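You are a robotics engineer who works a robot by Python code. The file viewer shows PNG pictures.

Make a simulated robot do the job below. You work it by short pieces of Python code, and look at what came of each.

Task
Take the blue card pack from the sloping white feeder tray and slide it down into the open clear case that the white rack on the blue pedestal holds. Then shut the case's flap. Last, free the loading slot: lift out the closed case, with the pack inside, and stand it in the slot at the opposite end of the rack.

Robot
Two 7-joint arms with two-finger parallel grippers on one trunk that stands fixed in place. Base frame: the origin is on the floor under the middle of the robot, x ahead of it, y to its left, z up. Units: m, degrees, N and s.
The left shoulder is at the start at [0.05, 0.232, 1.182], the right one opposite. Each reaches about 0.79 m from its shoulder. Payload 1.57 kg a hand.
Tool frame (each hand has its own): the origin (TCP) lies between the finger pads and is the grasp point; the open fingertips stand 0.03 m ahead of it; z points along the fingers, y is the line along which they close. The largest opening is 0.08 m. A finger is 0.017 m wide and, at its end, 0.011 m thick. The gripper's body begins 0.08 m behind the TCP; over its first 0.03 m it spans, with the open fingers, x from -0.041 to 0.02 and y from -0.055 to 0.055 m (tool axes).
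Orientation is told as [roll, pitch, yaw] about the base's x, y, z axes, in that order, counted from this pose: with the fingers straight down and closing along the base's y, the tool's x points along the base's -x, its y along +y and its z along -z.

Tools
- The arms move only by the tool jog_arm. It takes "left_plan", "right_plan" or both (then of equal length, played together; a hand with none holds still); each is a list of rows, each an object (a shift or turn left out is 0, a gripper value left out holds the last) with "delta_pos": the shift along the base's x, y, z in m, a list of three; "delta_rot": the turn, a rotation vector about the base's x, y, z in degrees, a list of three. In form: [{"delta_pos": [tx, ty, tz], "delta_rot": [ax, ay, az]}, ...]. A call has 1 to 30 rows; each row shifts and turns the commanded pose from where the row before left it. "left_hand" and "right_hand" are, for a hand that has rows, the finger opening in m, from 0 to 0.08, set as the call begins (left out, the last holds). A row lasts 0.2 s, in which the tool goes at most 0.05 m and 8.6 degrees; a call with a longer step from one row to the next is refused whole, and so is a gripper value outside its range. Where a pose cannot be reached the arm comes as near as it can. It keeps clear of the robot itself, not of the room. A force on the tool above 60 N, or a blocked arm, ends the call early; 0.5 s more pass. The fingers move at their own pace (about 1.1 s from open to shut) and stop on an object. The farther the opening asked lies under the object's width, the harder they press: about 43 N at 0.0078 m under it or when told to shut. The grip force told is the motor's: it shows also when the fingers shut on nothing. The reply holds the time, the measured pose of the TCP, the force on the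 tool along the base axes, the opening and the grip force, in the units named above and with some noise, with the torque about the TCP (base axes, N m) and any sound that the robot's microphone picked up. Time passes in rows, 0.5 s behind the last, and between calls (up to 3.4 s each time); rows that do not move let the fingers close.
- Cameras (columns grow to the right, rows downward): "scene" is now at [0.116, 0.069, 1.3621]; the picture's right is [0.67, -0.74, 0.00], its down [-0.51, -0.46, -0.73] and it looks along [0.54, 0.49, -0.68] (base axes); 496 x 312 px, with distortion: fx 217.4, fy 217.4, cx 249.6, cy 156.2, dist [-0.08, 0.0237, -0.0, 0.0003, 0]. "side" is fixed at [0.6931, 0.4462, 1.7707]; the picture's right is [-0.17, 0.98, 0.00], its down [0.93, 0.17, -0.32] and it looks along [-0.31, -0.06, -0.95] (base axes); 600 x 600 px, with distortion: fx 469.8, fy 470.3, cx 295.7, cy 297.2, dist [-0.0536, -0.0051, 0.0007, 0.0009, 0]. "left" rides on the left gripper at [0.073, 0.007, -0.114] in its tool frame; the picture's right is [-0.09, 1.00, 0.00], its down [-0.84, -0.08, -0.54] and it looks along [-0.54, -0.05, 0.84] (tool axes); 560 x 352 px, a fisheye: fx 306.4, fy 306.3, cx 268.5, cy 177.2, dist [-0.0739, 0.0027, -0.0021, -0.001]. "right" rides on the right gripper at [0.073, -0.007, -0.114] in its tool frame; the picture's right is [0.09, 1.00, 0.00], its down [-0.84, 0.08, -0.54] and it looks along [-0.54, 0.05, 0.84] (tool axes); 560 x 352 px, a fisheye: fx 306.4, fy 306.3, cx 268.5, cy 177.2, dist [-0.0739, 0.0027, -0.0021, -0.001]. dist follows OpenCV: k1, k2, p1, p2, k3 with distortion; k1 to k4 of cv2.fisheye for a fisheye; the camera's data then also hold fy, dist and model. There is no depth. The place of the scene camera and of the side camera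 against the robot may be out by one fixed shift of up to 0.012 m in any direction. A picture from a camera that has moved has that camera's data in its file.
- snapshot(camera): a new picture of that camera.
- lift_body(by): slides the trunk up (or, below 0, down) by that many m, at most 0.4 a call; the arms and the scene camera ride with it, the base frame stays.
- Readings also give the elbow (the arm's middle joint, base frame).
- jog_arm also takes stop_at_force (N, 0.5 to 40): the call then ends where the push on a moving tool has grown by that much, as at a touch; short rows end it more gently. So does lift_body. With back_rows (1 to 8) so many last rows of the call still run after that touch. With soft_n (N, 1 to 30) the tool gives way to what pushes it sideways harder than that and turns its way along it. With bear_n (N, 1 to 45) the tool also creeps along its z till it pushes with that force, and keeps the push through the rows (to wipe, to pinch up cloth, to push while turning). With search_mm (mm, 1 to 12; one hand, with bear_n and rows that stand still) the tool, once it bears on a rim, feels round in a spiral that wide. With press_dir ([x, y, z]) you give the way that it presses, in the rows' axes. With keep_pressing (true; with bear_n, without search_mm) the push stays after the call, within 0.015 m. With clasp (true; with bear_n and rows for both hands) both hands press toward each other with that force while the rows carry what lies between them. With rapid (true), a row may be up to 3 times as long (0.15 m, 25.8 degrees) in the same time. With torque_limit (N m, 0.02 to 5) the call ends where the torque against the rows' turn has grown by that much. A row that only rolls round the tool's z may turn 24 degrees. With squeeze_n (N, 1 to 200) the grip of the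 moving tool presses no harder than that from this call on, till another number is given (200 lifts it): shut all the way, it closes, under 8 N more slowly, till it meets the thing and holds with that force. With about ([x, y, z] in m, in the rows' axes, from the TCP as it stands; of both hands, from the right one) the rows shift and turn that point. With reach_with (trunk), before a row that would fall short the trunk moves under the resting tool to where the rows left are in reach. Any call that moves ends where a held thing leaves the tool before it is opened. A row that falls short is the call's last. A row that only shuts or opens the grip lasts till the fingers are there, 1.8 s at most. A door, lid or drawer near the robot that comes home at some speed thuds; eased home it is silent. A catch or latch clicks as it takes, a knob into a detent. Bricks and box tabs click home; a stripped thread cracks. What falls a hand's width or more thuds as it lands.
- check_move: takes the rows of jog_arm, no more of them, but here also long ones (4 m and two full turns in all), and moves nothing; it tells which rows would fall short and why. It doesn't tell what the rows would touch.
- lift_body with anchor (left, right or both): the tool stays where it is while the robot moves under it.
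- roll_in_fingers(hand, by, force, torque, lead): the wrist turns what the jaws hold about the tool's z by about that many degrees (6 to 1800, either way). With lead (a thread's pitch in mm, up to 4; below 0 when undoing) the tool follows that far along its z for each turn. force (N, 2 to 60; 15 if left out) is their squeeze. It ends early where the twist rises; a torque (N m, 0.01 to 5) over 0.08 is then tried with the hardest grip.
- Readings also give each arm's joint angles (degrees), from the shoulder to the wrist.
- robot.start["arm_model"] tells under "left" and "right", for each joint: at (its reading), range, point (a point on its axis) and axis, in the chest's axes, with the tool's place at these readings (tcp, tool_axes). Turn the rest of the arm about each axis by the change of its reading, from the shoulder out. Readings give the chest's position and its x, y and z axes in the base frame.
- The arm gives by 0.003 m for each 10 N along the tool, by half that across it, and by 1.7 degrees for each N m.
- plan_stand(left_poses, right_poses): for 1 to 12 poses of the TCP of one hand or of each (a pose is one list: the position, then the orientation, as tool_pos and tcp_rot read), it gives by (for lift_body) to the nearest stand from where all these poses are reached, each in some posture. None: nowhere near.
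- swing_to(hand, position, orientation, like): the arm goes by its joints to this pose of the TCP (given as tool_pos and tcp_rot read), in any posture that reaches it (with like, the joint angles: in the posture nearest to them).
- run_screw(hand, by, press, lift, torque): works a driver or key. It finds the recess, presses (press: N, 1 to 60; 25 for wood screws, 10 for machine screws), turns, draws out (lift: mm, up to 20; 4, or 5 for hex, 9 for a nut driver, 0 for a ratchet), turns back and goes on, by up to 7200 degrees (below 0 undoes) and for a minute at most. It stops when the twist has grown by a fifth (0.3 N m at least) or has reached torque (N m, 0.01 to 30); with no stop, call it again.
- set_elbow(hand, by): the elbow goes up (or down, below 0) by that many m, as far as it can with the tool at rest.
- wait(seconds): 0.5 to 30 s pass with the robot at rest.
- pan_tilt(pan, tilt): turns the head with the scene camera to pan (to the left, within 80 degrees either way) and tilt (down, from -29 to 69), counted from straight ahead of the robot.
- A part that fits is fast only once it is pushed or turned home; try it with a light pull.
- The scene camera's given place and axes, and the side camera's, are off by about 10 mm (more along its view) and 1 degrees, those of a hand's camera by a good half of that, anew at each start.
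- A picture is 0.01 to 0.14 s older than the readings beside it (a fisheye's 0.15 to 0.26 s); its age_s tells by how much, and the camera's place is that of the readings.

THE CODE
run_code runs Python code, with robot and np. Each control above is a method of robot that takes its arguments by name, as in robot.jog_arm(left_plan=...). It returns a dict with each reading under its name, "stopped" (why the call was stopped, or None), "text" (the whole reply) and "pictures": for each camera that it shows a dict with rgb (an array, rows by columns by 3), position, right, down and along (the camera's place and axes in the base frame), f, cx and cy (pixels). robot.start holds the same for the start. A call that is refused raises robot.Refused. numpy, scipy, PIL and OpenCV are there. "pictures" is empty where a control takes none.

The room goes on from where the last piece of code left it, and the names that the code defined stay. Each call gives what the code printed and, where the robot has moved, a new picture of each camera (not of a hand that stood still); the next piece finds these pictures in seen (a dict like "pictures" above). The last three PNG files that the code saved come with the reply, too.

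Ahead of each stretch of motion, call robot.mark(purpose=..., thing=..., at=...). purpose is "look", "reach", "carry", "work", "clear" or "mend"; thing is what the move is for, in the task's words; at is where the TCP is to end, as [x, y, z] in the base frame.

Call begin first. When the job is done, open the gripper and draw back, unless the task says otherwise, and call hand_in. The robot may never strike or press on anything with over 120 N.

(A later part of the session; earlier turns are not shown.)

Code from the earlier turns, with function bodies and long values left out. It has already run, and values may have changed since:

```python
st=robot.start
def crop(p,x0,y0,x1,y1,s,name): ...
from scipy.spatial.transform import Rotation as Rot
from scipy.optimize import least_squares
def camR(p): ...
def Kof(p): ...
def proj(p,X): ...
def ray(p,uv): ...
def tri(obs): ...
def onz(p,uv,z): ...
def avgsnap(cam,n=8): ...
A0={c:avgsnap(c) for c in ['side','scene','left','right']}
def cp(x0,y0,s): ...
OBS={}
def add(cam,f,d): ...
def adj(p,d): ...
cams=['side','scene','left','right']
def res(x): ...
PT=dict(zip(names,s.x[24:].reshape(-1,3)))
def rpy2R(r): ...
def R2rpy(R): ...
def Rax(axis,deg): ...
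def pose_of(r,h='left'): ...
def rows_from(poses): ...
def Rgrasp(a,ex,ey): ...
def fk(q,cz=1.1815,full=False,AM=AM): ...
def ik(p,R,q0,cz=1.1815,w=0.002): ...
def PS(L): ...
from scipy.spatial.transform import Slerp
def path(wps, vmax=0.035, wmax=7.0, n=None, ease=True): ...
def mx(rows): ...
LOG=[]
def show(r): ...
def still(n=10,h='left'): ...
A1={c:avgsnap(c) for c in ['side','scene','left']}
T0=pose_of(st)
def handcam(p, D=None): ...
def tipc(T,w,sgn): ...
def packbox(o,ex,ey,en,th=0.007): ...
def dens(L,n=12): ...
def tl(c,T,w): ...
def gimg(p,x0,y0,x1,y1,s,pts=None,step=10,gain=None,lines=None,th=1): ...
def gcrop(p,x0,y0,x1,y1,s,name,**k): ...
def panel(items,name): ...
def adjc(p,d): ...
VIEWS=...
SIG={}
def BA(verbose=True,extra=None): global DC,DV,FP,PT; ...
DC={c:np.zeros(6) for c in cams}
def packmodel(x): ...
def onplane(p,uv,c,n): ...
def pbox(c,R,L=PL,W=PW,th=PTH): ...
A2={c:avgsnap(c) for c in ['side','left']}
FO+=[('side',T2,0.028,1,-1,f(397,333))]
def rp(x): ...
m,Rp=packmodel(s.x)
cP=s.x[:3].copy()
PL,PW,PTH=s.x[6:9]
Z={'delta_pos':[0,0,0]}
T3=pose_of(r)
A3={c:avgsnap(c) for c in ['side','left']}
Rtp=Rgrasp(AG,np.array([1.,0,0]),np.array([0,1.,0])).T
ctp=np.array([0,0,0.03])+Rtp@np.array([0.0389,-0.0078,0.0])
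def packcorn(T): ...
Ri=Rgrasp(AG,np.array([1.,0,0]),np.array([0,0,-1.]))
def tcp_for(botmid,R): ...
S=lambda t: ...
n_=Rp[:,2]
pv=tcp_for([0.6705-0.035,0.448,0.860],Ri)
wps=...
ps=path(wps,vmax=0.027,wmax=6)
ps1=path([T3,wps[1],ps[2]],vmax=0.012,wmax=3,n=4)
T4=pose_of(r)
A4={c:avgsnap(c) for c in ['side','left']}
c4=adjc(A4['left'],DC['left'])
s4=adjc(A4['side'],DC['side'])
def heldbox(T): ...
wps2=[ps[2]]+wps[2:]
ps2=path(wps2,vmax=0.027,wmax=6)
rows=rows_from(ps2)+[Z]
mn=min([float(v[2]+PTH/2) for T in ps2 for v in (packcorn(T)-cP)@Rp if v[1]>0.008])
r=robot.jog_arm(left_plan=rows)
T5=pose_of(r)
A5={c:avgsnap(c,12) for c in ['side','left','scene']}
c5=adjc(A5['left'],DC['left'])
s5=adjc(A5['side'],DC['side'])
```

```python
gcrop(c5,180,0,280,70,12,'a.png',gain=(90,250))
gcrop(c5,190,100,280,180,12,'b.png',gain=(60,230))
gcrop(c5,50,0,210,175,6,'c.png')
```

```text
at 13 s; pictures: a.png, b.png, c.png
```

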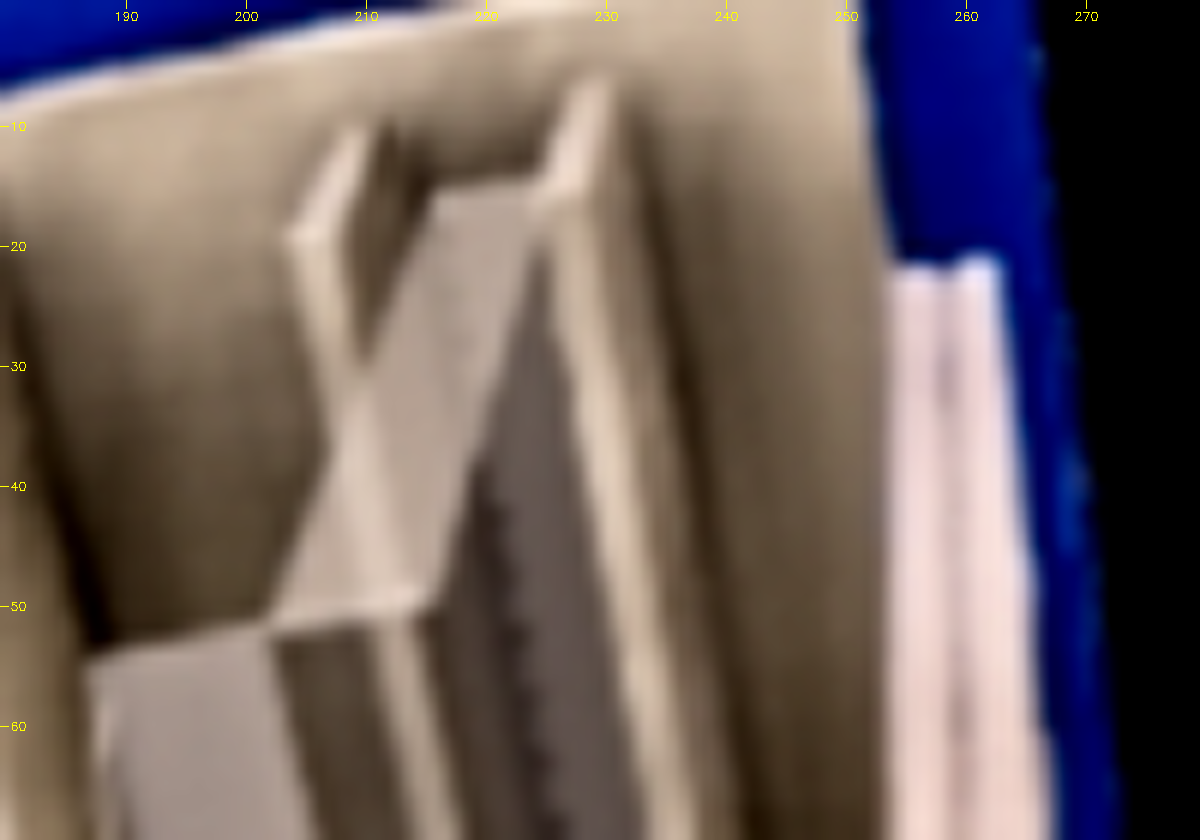

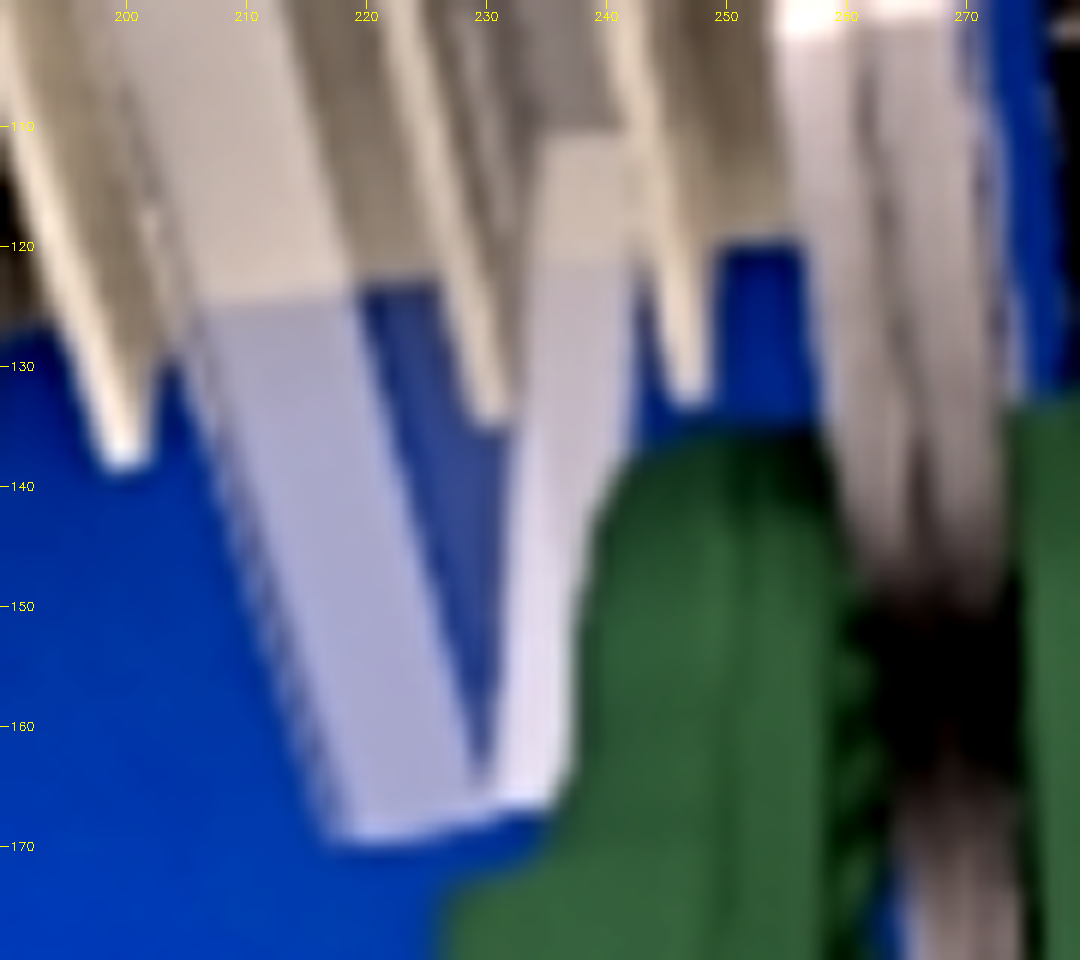

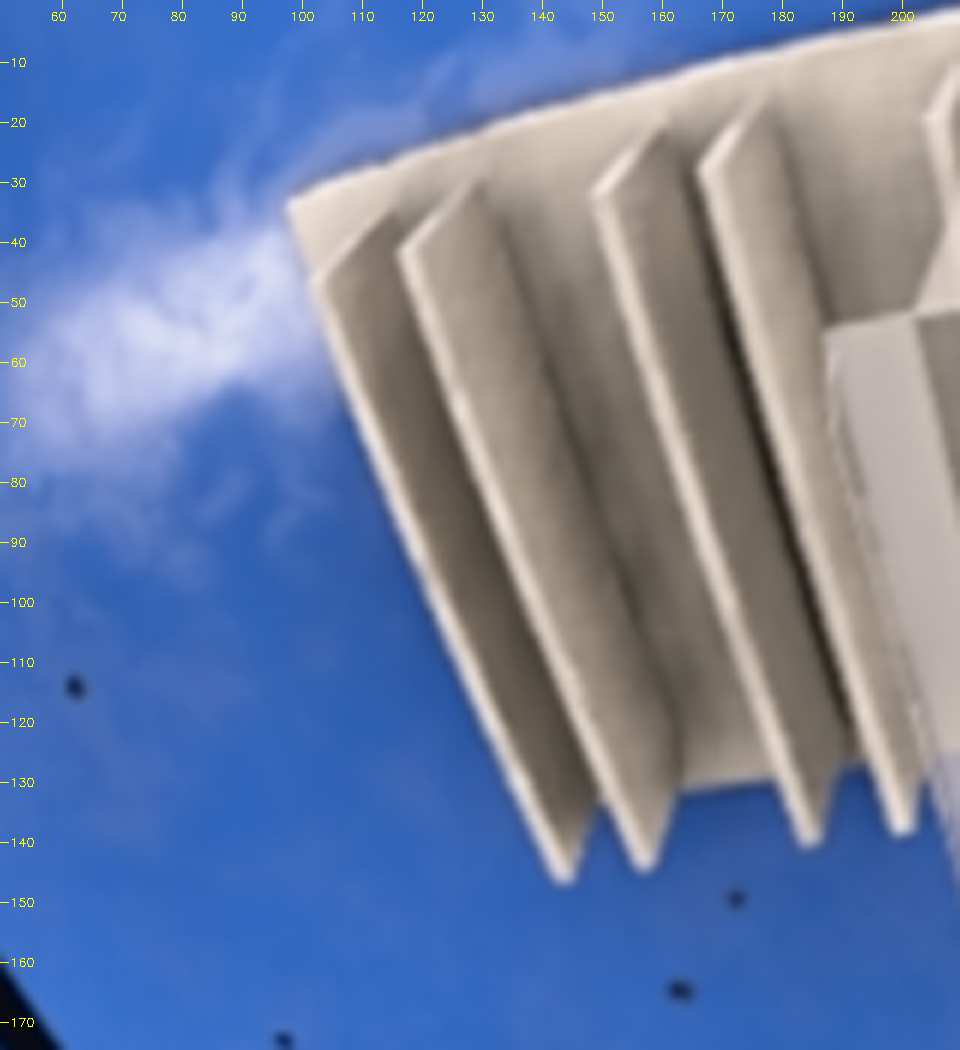

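```python
sc5=adjc(A5['scene'],DC['scene'])
gcrop(s5,245,375,325,495,9,'a.png',lines=[proj(s5,dens(L)) for L in heldbox(T5)])
gcrop(sc5,240,85,310,185,10,'b.png',lines=[proj(sc5,dens(L)) for L in heldbox(T5)])
gcrop(s5,175,370,310,500,8,'c.png')
print(A5['scene']['position'],A5['scene']['along'],A0['scene']['along'])
```

```text
[0.1161 0.069  1.3622] [ 0.541   0.4916 -0.6824] [ 0.5412  0.4915 -0.6823]
at 13 s; pictures: a.png, b.png, c.png
```

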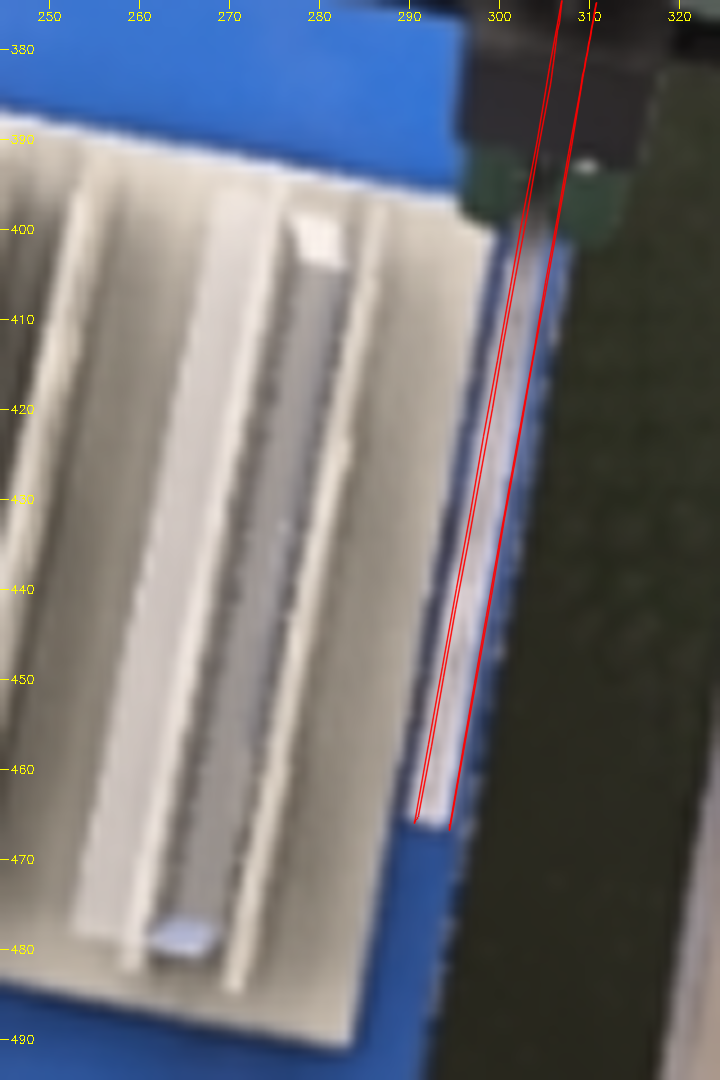

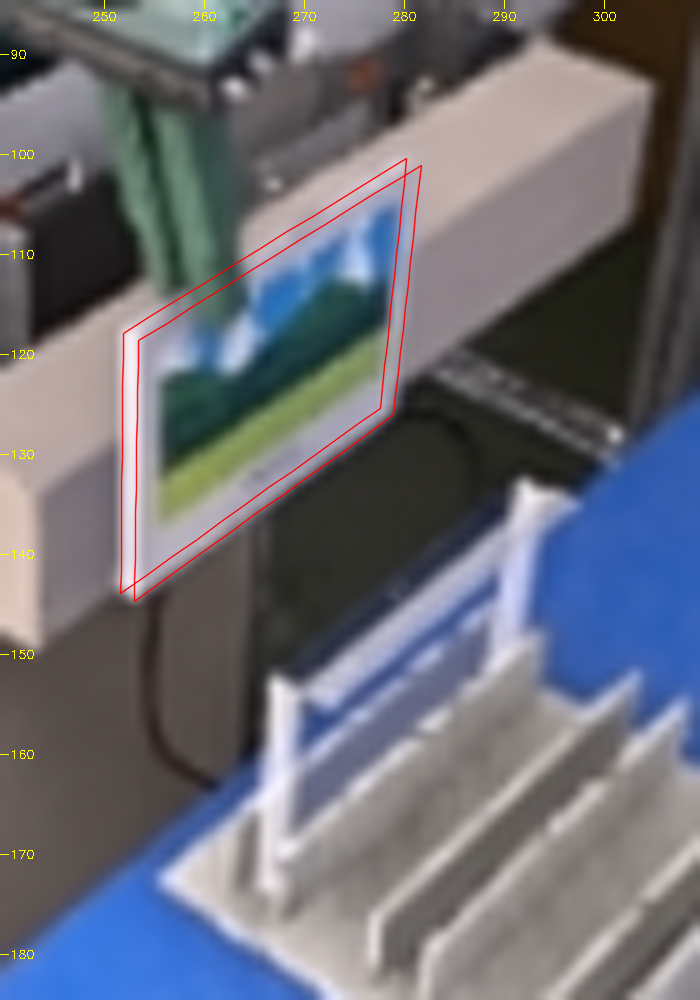

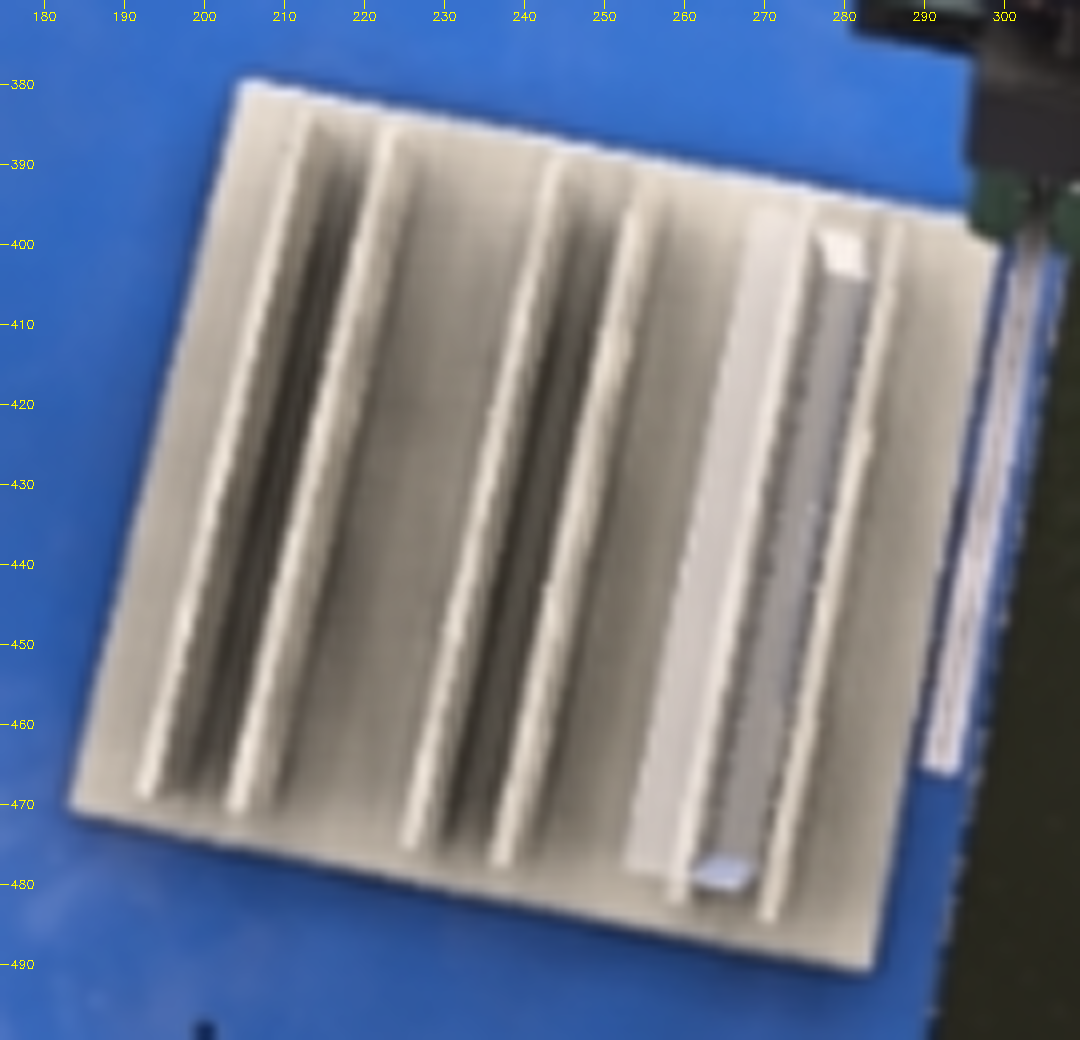

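```python
VIEWS['left5']=('left',A5['left'])
f=cp(50,0,6)
for k,v in dict(hD=(736,899),hC=(680,991),hA=(76,687),hB=(284,1041),rNR=(287,206)).items(): OBS[k]['left5']=f(*v)
MO=[]  # (model point, view, uv, sigma)
def mo(v,f,d,sg=0.4):
    for k,a in d.items(): MO.append((k,v,f(*a),sg))
mo('left5',cp(180,0,12),{'cNt-':(268,628),'cNt+':(436,605),'cNb-':(433,188),'flN':(85,655),'f5Nt':(315,235),'f6Nt':(556,195),'f5Nb':(357,128),'f6Nb':(594,75),'P5Nb-':(889,265),'P5Nb+':(1001,255)})
mo('left5',cp(190,100,12),{'cFt-':(487,812),'cFb-':(545,133),'flF':(330,843),'f4Ft':(125,470),'f5Ft':(492,428),'f6Ft':(690,408),'P5Nt-':(772,42),'P5Nt+':(955,18)})
mo('left5',cp(50,0,6),{'f1Nt':(318,282),'f2Nt':(407,250),'f3Nt':(599,194),'f4Nt':(708,165),'f1Ft':(564,883),'f2Ft':(644,871),'f3Ft':(808,846),'f3Nb':(660,115),'f4Nb':(768,90)},0.5)
mo('left',cp(180,145,8),{'cNt-':(620,460),'cNt+':(683,458),'cNb-':(628,175),'cNb+':(677,174),'cFt-':(694,945),'cFt+':(748,941),'cFb-':(694,644),'flN':(549,460),'flF':(632,962),'f1Ft':(190,803),'f2Ft':(272,800),'f3Ft':(429,793),'f4Ft':(512,785),'f6Ft':(763,770),'f3Nt':(303,258),'f4Nt':(403,250),'f5Nt':(594,225)},0.5)
mo('side',cp(175,370,8),{'f1Ft':(146,799),'f2Ft':(237,815),'f3Ft':(411,850),'f4Ft':(500,868),'f5Ft':(678,903),'f6Ft':(768,922),'P5Ft-':(922,770),'P5Ft+':(958,777)})
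mo('side',cp(240,385,10),{'cFt-':(213,955),'cFt+':(275,963),'cFb-':(233,917),'cFb+':(293,922),'cNt-':(368,140),'cNt+':(423,143),'cNb-':(385,192),'cNb+':(437,200),'flN':(289,105),'flF':(130,937)},0.5)
mo('scene',cp(245,125,11),{'cNt+':(243,300),'cFt+':(517,84),'flN':(303,342),'flF':(582,115),'f5Ft':(545,243),'f4Ft':(646,298),'f3Ft':(701,328),'f2Ft':(806,385),'f1Ft':(869,416),'f4Nt':(360,572),'f3Nt':(417,603),'f2Nt':(532,682),'f1Nt':(595,716)},0.5)
mo('scene',cp(240,85,10),{'P5Nb-':(135,603),'P5Nt+':(120,331),'P5Fb-':(395,418)},0.6)
mo('right',cp(310,140,7),{'cNt+':(852,412),'flN':(783,412),'f3Nt':(548,233),'f4Nt':(612,237),'f5Nt':(727,250),'f6Nt':(785,255),'f1Ft':(215,650)},0.6)
FO+=[('left5',T5,0.0058,1,1,cp(190,100,12)(1005,405))]
MP=dict(rx=0.67,ry=0.331,ryaw=0.,rzb=0.711,rzt=0.751,rhl=0.09,pitch=0.07,hg=0.011,cx=0.67,cy=0.40,cyaw=0.,croll=0.,chl=0.08,cht=0.006,cH=0.117,fw=0.015,fa=0.2,
        hx=0.,hy=0.,hz=0.,hrx=0.,hry=0.,hrz=0.,pth=0.0065)
PRI=dict(croll=(0,0.03),hx=(0,0.001),hy=(0,0.001),hz=(0,0.0003),hrx=(0,0.004),hry=(0,0.004),hrz=(0,0.01),pth=(0.0065,0.0003))
HELD={'5':(T5,'left5')}
def model(m,held=None):
    M={}; Rr=Rax([0,0,1],np.degrees(m['ryaw'])+1e-9)
    for i in range(6):
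        y=(i//2-1)*m['pitch']+(2*(i%2)-1)*m['hg']
        for e,sx in(('N',-1),('F',1)):
            for t,z in(('t',m['rzt']),('b',m['rzb'])): M['f%d%s%s'%(i+1,e,t)]=np.array([m['rx'],m['ry'],z])+Rr@[sx*m['rhl'],y,0]
    Rc=Rot.from_rotvec([m['croll'],0,m['cyaw']]).as_matrix(); c=np.array([m['cx'],m['cy'],m['rzb']])
    for e,sx in(('N',-1),('F',1)):
        for t,z in(('t',m['cH']),('b',0)):
            for s_,sy in(('-',-1),('+',1)): M['c'+e+t+s_]=c+Rc@[sx*m['chl'],sy*m['cht'],z]
        M['fl'+e]=c+Rc@[sx*m['chl'],-m['cht']-m['fw']*np.cos(m['fa']),m['cH']+m['fw']*np.sin(m['fa'])]
    Rh=Rtp@Rot.from_rotvec([m['hrx'],m['hry'],m['hrz']]).as_matrix(); ch=ctp+Rtp@[m['hx'],m['hy'],m['hz']]
    for k,T in (held or {k:v[0] for k,v in HELD.items()}).items():
        for e,sx in(('N',-1),('F',1)):
            for t,v in(('t',0),('b',PW)):
                for s_,sy in(('-',-1),('+',1)): M['P'+k+e+t+s_]=T[0]+T[1]@(ch+Rh@[sx*PL/2,v,sy*m['pth']/2])
    return M
VSIG={'left1':0.0015,'left2':0.0008}
def BA2(verbose=True):
    global DC,PT,FP,MP,TV
    names=[n for n in OBS if len(OBS[n])>=2 and n not in('cNtL','cFtL','fN','fF')]
    hv=[v for v in VIEWS if VIEWS[v][0] in('left','right')]; mk=list(MP)
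    X0=np.array([PT[n] if n in PT else tri([(adjc(VIEWS[v][1],DC[VIEWS[v][0]]),uv) for v,uv in OBS[n].items()])[0] for n in names])
    flat=[i for i,n in enumerate(names) if n[0] in 'phs' and n not in('pNL','pNR')]
    nm=27+6*len(hv); nb=nm+len(mk)
    byv={v:[(i,OBS[n][v],SIG.get(n,0.4)) for i,n in enumerate(names) if v in OBS[n]] for v in VIEWS}
    bym={v:[o_ for o_ in MO if o_[1]==v] for v in VIEWS}
    def cams_(x):
        C={};W={}
        for v,(c,p) in VIEWS.items():
            q=adjc(p,x[6*cams.index(c):6*cams.index(c)+6])
            if v in hv:
                d=x[27+6*hv.index(v):33+6*hv.index(v)]; Rw=Rot.from_rotvec(d[3:]).as_matrix(); c0=p['position']
                W[v]=(Rw,c0+d[:3]-Rw@c0); q['position']=Rw@q['position']+W[v][1]
                q['right'],q['down'],q['along']=camR(q)@Rw.T
            C[v]=q
        return C,W
    def wT(W,v,T): return (W[v][0]@T[0]+W[v][1],W[v][0]@T[1]) if v in W else T
    def fpt(x,T,w,s,sx): return T[0]+T[1]@np.array([sx*(0.0075+x[24]),s*(w+x[25])/2,0.03+x[26]])
    def res(x):
        C,W=cams_(x); X=x[nb:].reshape(-1,3); r=[]; m=dict(zip(mk,x[nm:nb])); M=model(m,{k:wT(W,v,T) for k,(T,v) in HELD.items()})
        for v,L in byv.items():
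            if L: r.append(((proj(C[v],X[[l[0] for l in L]])-np.array([l[1] for l in L]))/np.array([l[2] for l in L])[:,None]).ravel())
        for v,L in bym.items():
            if L: r.append(((proj(C[v],[M[l[0]] for l in L])-np.array([l[2] for l in L]))/np.array([l[3] for l in L])[:,None]).ravel())
        for v,T,w,s_,sx,uv in FO: r.append((proj(C[v],fpt(x,wT(W,v,T),w,s_,sx))[0]-uv)/(1.0 if v in hv else 0.6))
        for i,c in enumerate(cams):
            sp,sr=(np.array([0.012,0.012,0.018]),0.015) if i<2 else (np.array([0.005,0.005,0.008]),0.012)
            r.append(x[6*i:6*i+3]/sp); r.append(x[6*i+3:6*i+6]/sr)
        r.append(x[24:27]/[0.001,0.001,0.001])
        r.append(x[27:nm]/np.concatenate([[VSIG.get(v,0.0005)]*3+[VSIG.get(v,0.0005)*2.5]*3 for v in hv]))
        r.append((X[flat,2]-X[flat,2].mean())/0.001)
        r.append([(m[k]-a)/b for k,(a,b) in PRI.items()])
        return np.concatenate(r)
    x0=np.r_[np.concatenate([DC[c] for c in cams]),FP,np.zeros(nm-27),[MP[k] for k in mk],X0.ravel()]
    s=least_squares(res,x0,loss='soft_l1',x_scale=0.01,max_nfev=25)
    DC={c:s.x[6*i:6*i+6] for i,c in enumerate(cams)}; FP=s.x[24:27]; PT.update(dict(zip(names,s.x[nb:].reshape(-1,3)))); MP=dict(zip(mk,s.x[nm:nb]))
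    C,W=cams_(s.x); sd=np.sqrt(np.diag(np.linalg.inv(s.jac.T@s.jac))); TV={k:wT(W,v,T) for k,(T,v) in HELD.items()}; M=model(MP,TV)
    if verbose:
        for i,c in enumerate(cams): print(c,DC[c][:3],np.degrees(DC[c][3:]),'sd',sd[6*i:6*i+3],np.degrees(sd[6*i+3:6*i+6]))
        print('finger',FP,'cost',s.cost,len(s.fun))
        for i,v in enumerate(hv): print(v,s.x[27+6*i:30+6*i],np.degrees(s.x[30+6*i:33+6*i]))
        print({k:(round(float(MP[k]),4),round(float(e),4)) for k,e in zip(mk,sd[nm:nb])})
        for v,L in bym.items():
            if L: print(v,[(l[0],np.round(proj(C[v],M[l[0]])[0]-l[2],1).tolist()) for l in L])
        print('bad pts',[(n,v,np.round(proj(C[v],PT[n])[0]-uv,1).tolist()) for n in names for v,uv in OBS[n].items() if np.abs(proj(C[v],PT[n])[0]-uv).max()>0.8])
        print([(v,np.round(proj(C[v],fpt(s.x,wT(W,v,T),w,s_,sx))[0]-uv,1).tolist()) for v,T,w,s_,sx,uv in FO])
    return C,M
import time; t=time.time(); CV,M=BA2(); print(time.time()-t, PT['hA'])
```

```text
side [-0.0006 -0.0018 -0.0043] [-0.0064 -0.2566  0.4543] sd [0.0021 0.0033 0.0011] [0.2203 0.1398 0.0832]
scene [ 0.0069  0.0032 -0.0018] [ 0.6688  0.02   -0.0716] sd [0.0014 0.0015 0.001 ] [0.1511 0.1126 0.1283]
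left [ 0.0003  0.0008 -0.0074] [-0.1075 -0.4105 -0.617 ] sd [0.0005 0.0007 0.001 ] [0.1778 0.1216 0.135 ]
right [ 0.005  -0.0007 -0.0047] [ 0.3466 -0.7343 -0.1735] sd [0.0007 0.0009 0.0014] [0.1793 0.1568 0.14  ]
finger [ 0.0006  0.0017 -0.0004] cost 95.90498031862623 464
left [ 0.0012 -0.     -0.    ] [ 0.0017 -0.083  -0.0003]
right [0.0001 0.     0.0001] [ 0.0068 -0.0107 -0.0025]
left1 [-0.0005 -0.0017  0.0025] [-0.0565  0.5631 -0.1559]
left2 [ 0.0005 -0.0001 -0.0006] [ 0.0222 -0.0535 -0.0081]
left5 [-0.0007  0.0002 -0.0002] [-0.0046  0.2878 -0.0047]
{'rx': (0.67, 0.0011), 'ry': (0.3305, 0.0007), 'ryaw': (0.0009, 0.0025), 'rzb': (0.7067, 0.0022), 'rzt': (0.7517, 0.0019), 'rhl': (0.0895, 0.0003), 'pitch': (0.0697, 0.0003), 'hg': (0.012, 0.0002), 'cx': (0.6702, 0.001), 'cy': (0.3997, 0.0009), 'cyaw': (-0.0027, 0.0033), 'croll': (-0.0045, 0.0047), 'chl': (0.0789, 0.0003), 'cht': (0.0065, 0.0002), 'cH': (0.1191, 0.0011), 'fw': (0.0154, 0.0005), 'fa': (0.0618, 0.0738), 'hx': (0.0012, 0.0006), 'hy': (-0.0004, 0.0009), 'hz': (-0.0002, 0.0003), 'hrx': (-0.0029, 0.003), 'hry': (0.0006, 0.0031), 'hrz': (0.0215, 0.0048), 'pth': (0.0069, 0.0002)}
side [('f1Ft', [-0.0, -0.2]), ('f2Ft', [-0.1, 0.1]), ('f3Ft', [-0.3, 0.1]), ('f4Ft', [-0.0, 0.1]), ('f5Ft', [-0.4, 0.1]), ('f6Ft', [-0.2, -0.0]), ('P5Ft-', [0.4, -0.0]), ('P5Ft+', [0.0, -0.1]), ('cFt-', [-0.8, -0.4]), ('cFt+', [-0.3, 0.1]), ('cFb-', [0.6, 0.5]), ('cFb+', [0.5, 1.2]), ('cNt-', [-0.1, -1.4]), ('cNt+', [0.8, -0.5]), ('cNb-', [-0.3, -0.5]), ('cNb+', [0.2, -0.2]), ('flN', [0.2, 0.6]), ('flF', [-0.4, -0.2])]
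scene [('cNt+', [0.2, 0.1]), ('cFt+', [-0.1, 0.3]), ('flN', [0.9, -0.3]), ('flF', [-0.1, 0.2]), ('f5Ft', [0.0, 0.3]), ('f4Ft', [0.0, 0.2]), ('f3Ft', [-0.0, 0.1]), ('f2Ft', [0.3, 0.2]), ('f1Ft', [-0.1, 0.2]), ('f4Nt', [0.2, -0.5]), ('f3Nt', [0.3, -0.0]), ('f2Nt', [0.2, -0.6]), ('f1Nt', [0.1, -0.2]), ('P5Nb-', [-0.6, -0.3]), ('P5Nt+', [0.1, -0.4]), ('P5Fb-', [-0.7, 0.3])]
left [('cNt-', [-0.1, 0.0]), ('cNt+', [-0.3, -0.4]), ('cNb-', [-0.2, -0.3]), ('cNb+', [0.1, -0.8]), ('cFt-', [-0.1, 0.3]), ('cFt+', [-0.5, 0.3]), ('cFb-', [-0.6, -0.5]), ('flN', [-0.2, 1.1]), ('flF', [0.1, -1.0]), ('f1Ft', [0.5, 0.0]), ('f2Ft', [0.2, -0.1]), ('f3Ft', [0.2, -0.2]), ('f4Ft', [0.3, 0.2]), ('f6Ft', [-0.1, -0.2]), ('f3Nt', [0.3, 0.2]), ('f4Nt', [0.1, 0.1]), ('f5Nt', [0.2, 1.0])]
right [('cNt+', [-0.1, 0.6]), ('flN', [-0.1, 0.3]), ('f3Nt', [0.1, 0.2]), ('f4Nt', [0.1, 0.5]), ('f5Nt', [0.2, 0.1]), ('f6Nt', [0.1, 0.2]), ('f1Ft', [0.1, 0.0])]
left5 [('cNt-', [0.5, -0.0]), ('cNt+', [-0.0, -0.3]), ('cNb-', [0.3, 0.2]), ('flN', [-0.1, 1.0]), ('f5Nt', [-0.5, -0.0]), ('f6Nt', [0.2, -0.2]), ('f5Nb', [1.1, -1.4]), ('f6Nb', [0.0, -0.0]), ('P5Nb-', [0.2, 0.1]), ('P5Nb+', [-0.1, 0.0]), ('cFt-', [0.2, 0.1]), ('cFb-', [-1.0, 0.1]), ('flF', [1.2, -0.7]), ('f4Ft', [0.1, 0.1]), ('f5Ft', [-0.0, -0.0]), ('f6Ft', [-0.1, -0.2]), ('P5Nt-', [0.0, -0.4]), ('P5Nt+', [-0.1, 0.2]), ('f1Nt', [-0.5, -0.4]), ('f2Nt', [-0.1, -0.1]), ('f3Nt', [-0.1, -0.3]), ('f4Nt', [0.1, -0.1]), ('f1Ft', [0.1, -0.2]), ('f2Ft', [0.3, -0.2]), ('f3Ft', [0.5, 0.2]), ('f3Nb', [-0.2, 1.1]), ('f4Nb', [-1.3, 1.2])]
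bad pts [('sFL', 'right', [-0.1, 1.0]), ('kFL', 'scene', [-1.1, -0.3]), ('kNR', 'scene', [-0.8, -0.3])]
[('left1', [-1.3, -0.2]), ('left1', [-1.5, -0.3]), ('left1', [-1.8, -0.2]), ('left', [0.8, 0.9]), ('left', [0.2, 1.7]), ('left', [0.5, 0.0]), ('side', [0.2, 0.6]), ('side', [-0.1, 0.5]), ('side', [-0.3, -0.1]), ('side', [0.0, 0.8]), ('side', [-0.1, -0.3]), ('side', [-0.5, -0.0]), ('side', [0.2, -1.1]), ('side', [-0.6, -0.2]), ('scene', [-0.1, 0.1]), ('scene', [0.4, -0.2]), ('right', [-0.0, 0.1]), ('right', [0.1, -0.5]), ('scene', [0.2, -0.4]), ('scene', [-0.8, 0.4]), ('left2', [0.5, -0.1]), ('left2', [-1.0, 0.3]), ('side', [0.3, 0.3]), ('left5', [0.4, -1.9])]
16.156349897384644 [0.6936 0.0783 0.7007]
at 13 s; pictures: none, as the robot has not moved
```

```python
def heldT(m=None):
    m=m or MP
    Rh=Rtp@Rot.from_rotvec([m['hrx'],m['hry'],m['hrz']]).as_matrix(); ch=ctp+Rtp@[m['hx'],m['hy'],m['hz']]
    return ch,Rh
ch,Rh=heldT()
Rw=np.c_[[1.,0,0],[0,0,-1.],[0,1.,0]]   # pack axes in the world when in the case
Rins=Rw@Rh.T
Rins=Slerp([0,1],Rot.from_matrix([Ri,Rins]))(0.75).as_matrix(); print(R2rpy(Rins))
ztop=MP['rzb']+MP['cH']
bot=np.array([MP['cx'],MP['cy']+0.0005,ztop+0.009])
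pab=bot-Rins@(ch+Rh@[0,PW,0]); print(pab)
robot.mark(purpose='carry',thing='blue card pack',at=[float(v) for v in pab])
r=robot.lift_body(by=-0.10,anchor='left'); show(r); LOG.append(r)
T6=pose_of(r)
rows=rows_from(path([T6,(np.array([pab[0]-0.008,pab[1]+0.01,pab[2]+0.014]),Rins),(pab,Rins)],vmax=0.016,wmax=4))+[Z]
print(mx(rows[:-1]),robot.check_move(left_plan=rows+[{'delta_pos':[0,0,-0.112]}])['text'])
```

```text
[  0.1289 -16.9239  -0.0091]
[0.6221 0.4004 0.9648]
stopped: None
  time_s 15.4
  left_tool_pos [0.587, 0.4497, 0.9911]
  left_tcp_rot [0.3, -16.2, -0.3]
  left_contact_force [0.0, -0.4, -0.2]
  left_moment [0.05, 0.04, 0.02]
  left_width 0.0058
  left_grip_force 43.3
  left_joint angles [78.6, 39.0, -28.9, 52.3, 45.2, -106.5, -5.4]
  left_elbow [0.2823, 0.4091, 1.0489]
  chest position [-0.0002, 0.0001, 1.0808]
  []
(7, np.float64(0.0134), np.float64(0.21)) every row is in reach
at 15 s; pictures: scene, right, side
```

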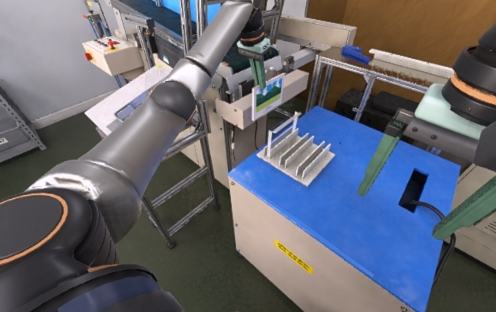

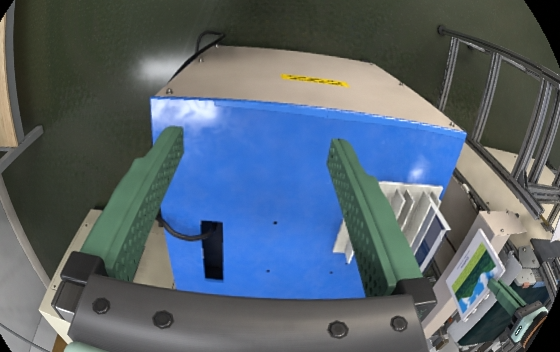

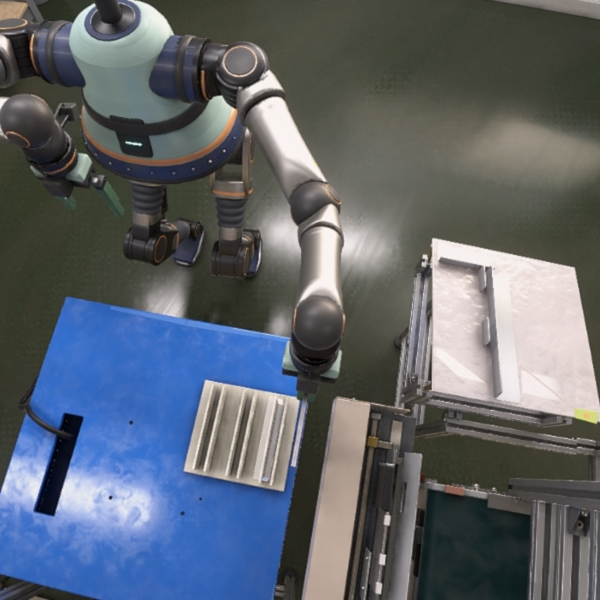

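```python
r=robot.jog_arm(left_plan=rows); show(r); LOG.append(r)
T7=pose_of(r)
A7={c:avgsnap(c,12) for c in ['side','left','scene','right']}
c7=adjc(A7['left'],DC['left']); s7=adjc(A7['side'],DC['side']); sc7=adjc(A7['scene'],DC['scene']); r7=adjc(A7['right'],DC['right'])
def mlines(c,T=None):
    M=model(MP,{'h':T} if T is not None else {})
    L=[[M[k] for k in ('cNt-','cNt+','cFt+','cFt-','cNt-')],[M[k] for k in('cNt-','cNb-','cNb+','cNt+')],[M[k] for k in('cFt-','cFb-','cFb+','cFt+')],[M[k] for k in('cNt-','flN','flF','cFt-')]]
    if T is not None: L+=[[M['Ph'+k+s] for k in('Nt','Ft','Fb','Nb','Nt')] for s in '+-']
    return [proj(c,dens(l)) for l in L]
panel([(c7,225,0,285,110,9),(c7,225,0,285,110,9,dict(lines=mlines(c7,T7)))],'a.png')
panel([(s7,245,385,300,495,9),(s7,245,385,300,495,9,dict(lines=mlines(s7,T7)))],'b.png')
panel([(r7,405,190,500,320,6),(r7,405,190,500,320,6,dict(lines=mlines(r7,T7)))],'c.png')
```

```text
stopped: None
  time_s 17.2
  left_tool_pos [0.6213, 0.3995, 0.9641]
  left_tcp_rot [0.1, -16.6, 0.2]
  left_contact_force [-0.6, 0.3, -0.5]
  left_moment [-0.03, 0.04, -0.01]
  left_width 0.0058
  left_grip_force 42.7
  left_joint angles [77.9, 31.7, -30.7, 48.5, 42.4, -101.3, -1.1]
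  left_elbow [0.3034, 0.378, 1.0463]
  chest position [-0.0, 0.0001, 1.0808]
  ["left joints allow a turn about the tool's z of: [170.0, -190.0]"]
at 17 s; pictures: scene, left, side, a.png, b.png, c.png
```

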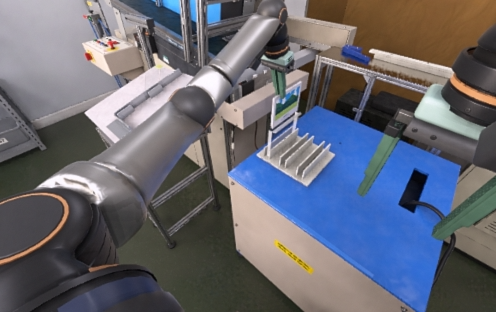

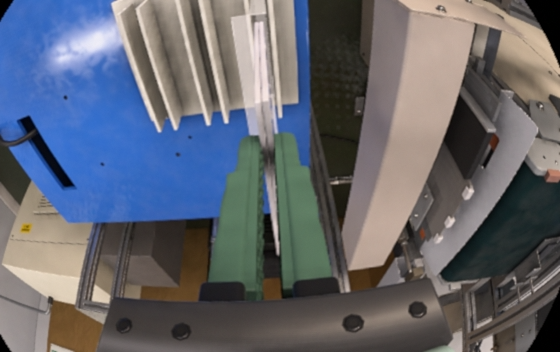

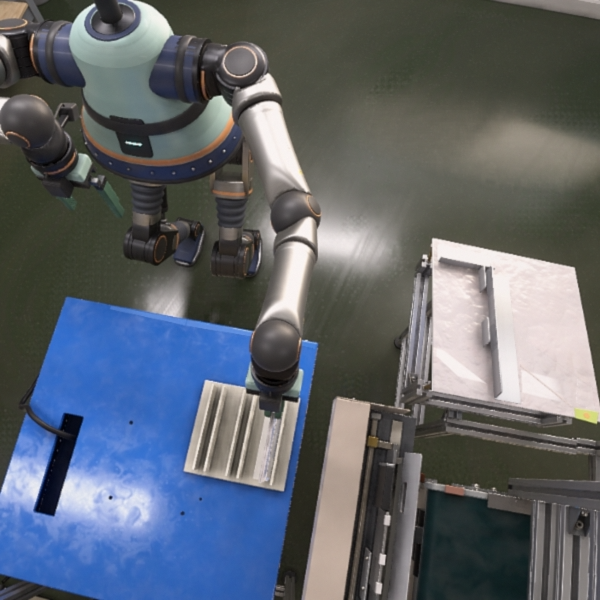

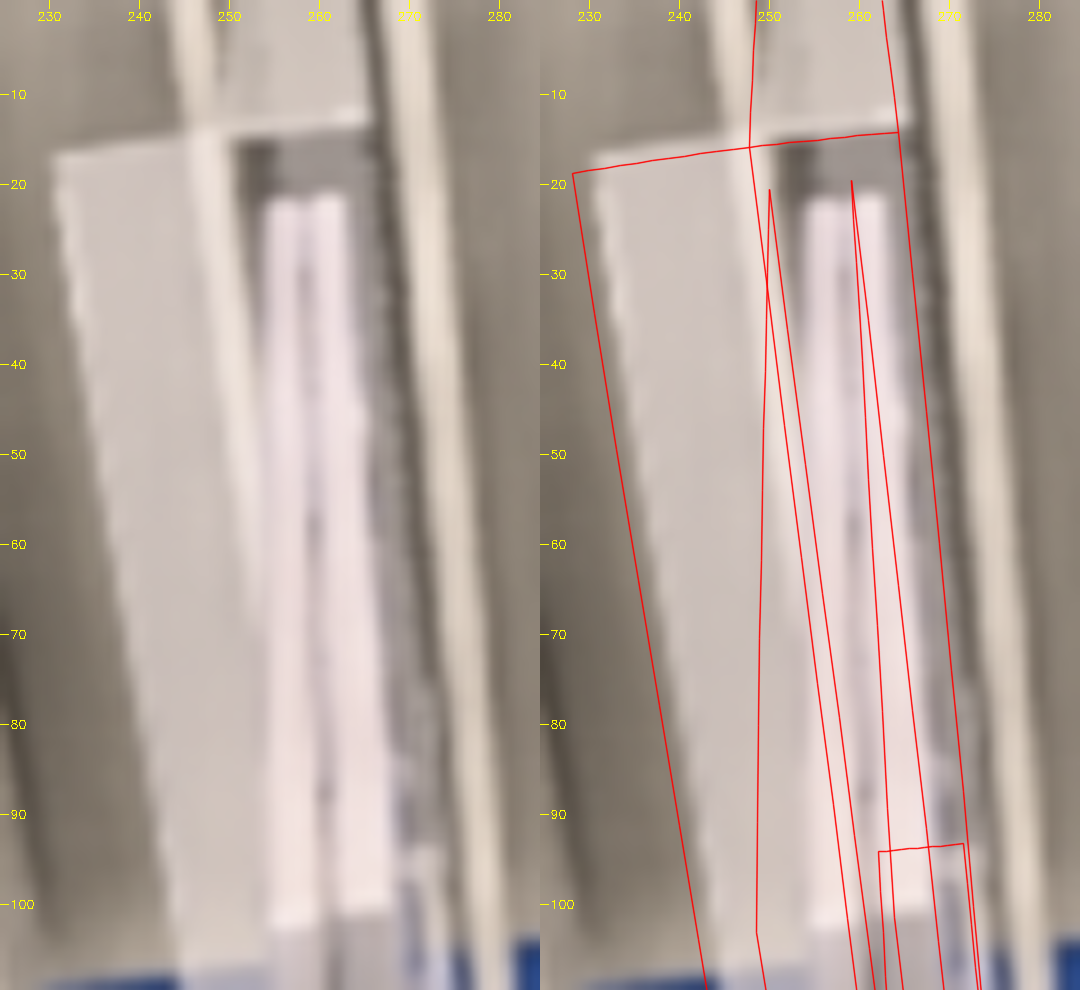

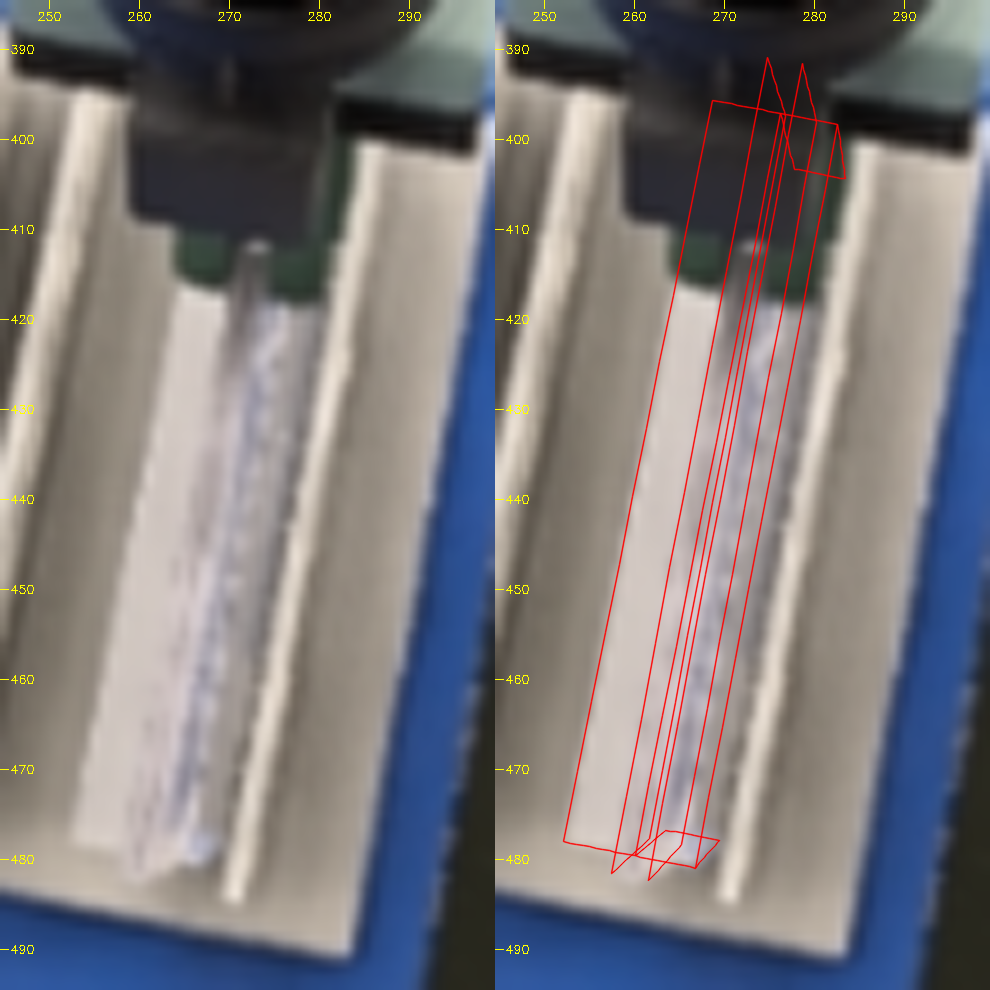

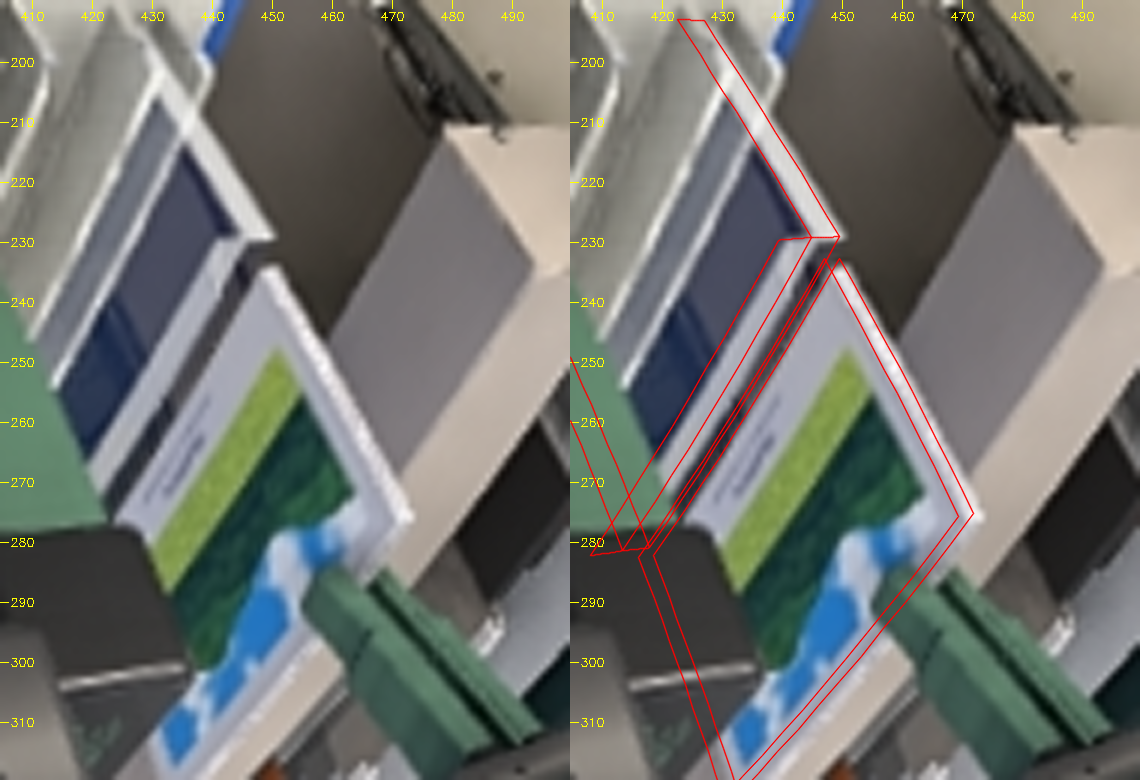

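```python
recs=[(st,A0),(LOG[0],A1),(LOG[1],A2),(LOG[2],A3),(LOG[3],A4),(LOG[4],A5),(LOG[6],A7)]
for rr,A in recs:
    T=pose_of(rr); p=A['left']; P_,R_=fk(np.array(rr['left_joint angles']),0); P_=P_+rr['chest position']
    print('cam in tool',T[1].T@(p['position']-T[0]),'cam in fk',R_.T@(p['position']-P_),'fk-tool',P_-T[0],'rot',np.degrees(Rot.from_matrix((camR(p)@T[1]).T@(camR(A0['left'])@T0[1])).as_rotvec()).round(2),np.degrees(Rot.from_matrix(R_@T[1].T).as_rotvec()).round(2))
gcrop(r7,415,210,485,290,13,'a.png')
gcrop(sc7,260,72,315,150,13,'b.png')
gcrop(s7,248,455,280,492,24,'c.png',gain=(120,250))
```

```text
cam in tool [ 0.074   0.0054 -0.1137] cam in fk [ 0.0734  0.0059 -0.1143] fk-tool [-0.0004 -0.0004 -0.0005] rot [0. 0. 0.] [-0.   -0.06  0.07]
cam in tool [ 0.0732  0.0059 -0.1139] cam in fk [ 0.0738  0.0061 -0.1144] fk-tool [0.0008 0.0002 0.0002] rot [-0.02 -0.02  0.05] [ 0.09 -0.02  0.02]
cam in tool [ 0.0737  0.0056 -0.1143] cam in fk [ 0.0731  0.0065 -0.1138] fk-tool [-0.0005 -0.0004 -0.001 ] rot [ 0.03 -0.07  0.06] [ 0.02  0.04 -0.01]
cam in tool [ 0.0743  0.0054 -0.1145] cam in fk [ 0.074   0.0065 -0.1152] fk-tool [ 0.0001  0.0006 -0.0008] rot [-0.09 -0.01 -0.05] [ 0.1 -0.1  0. ]
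cam in tool [ 0.0734  0.0076 -0.1154] cam in fk [ 0.0742  0.0062 -0.1142] fk-tool [ 0.     -0.0012  0.0017] rot [-0.06 -0.03  0.12] [ 0.1  -0.03  0.04]
cam in tool [ 0.0725  0.0053 -0.1152] cam in fk [ 0.0719  0.0054 -0.1146] fk-tool [-0.0009 -0.0004  0.0001] rot [ 0.05  0.09 -0.1 ] [-0.13  0.14 -0.02]
cam in tool [ 0.0724  0.0073 -0.1129] cam in fk [ 0.0731  0.0076 -0.1138] fk-tool [ 0.001   0.     -0.0006] rot [-0.12 -0.26  0.03] [ 0.11 -0.09  0.13]
at 17 s; pictures: a.png, b.png, c.png
```

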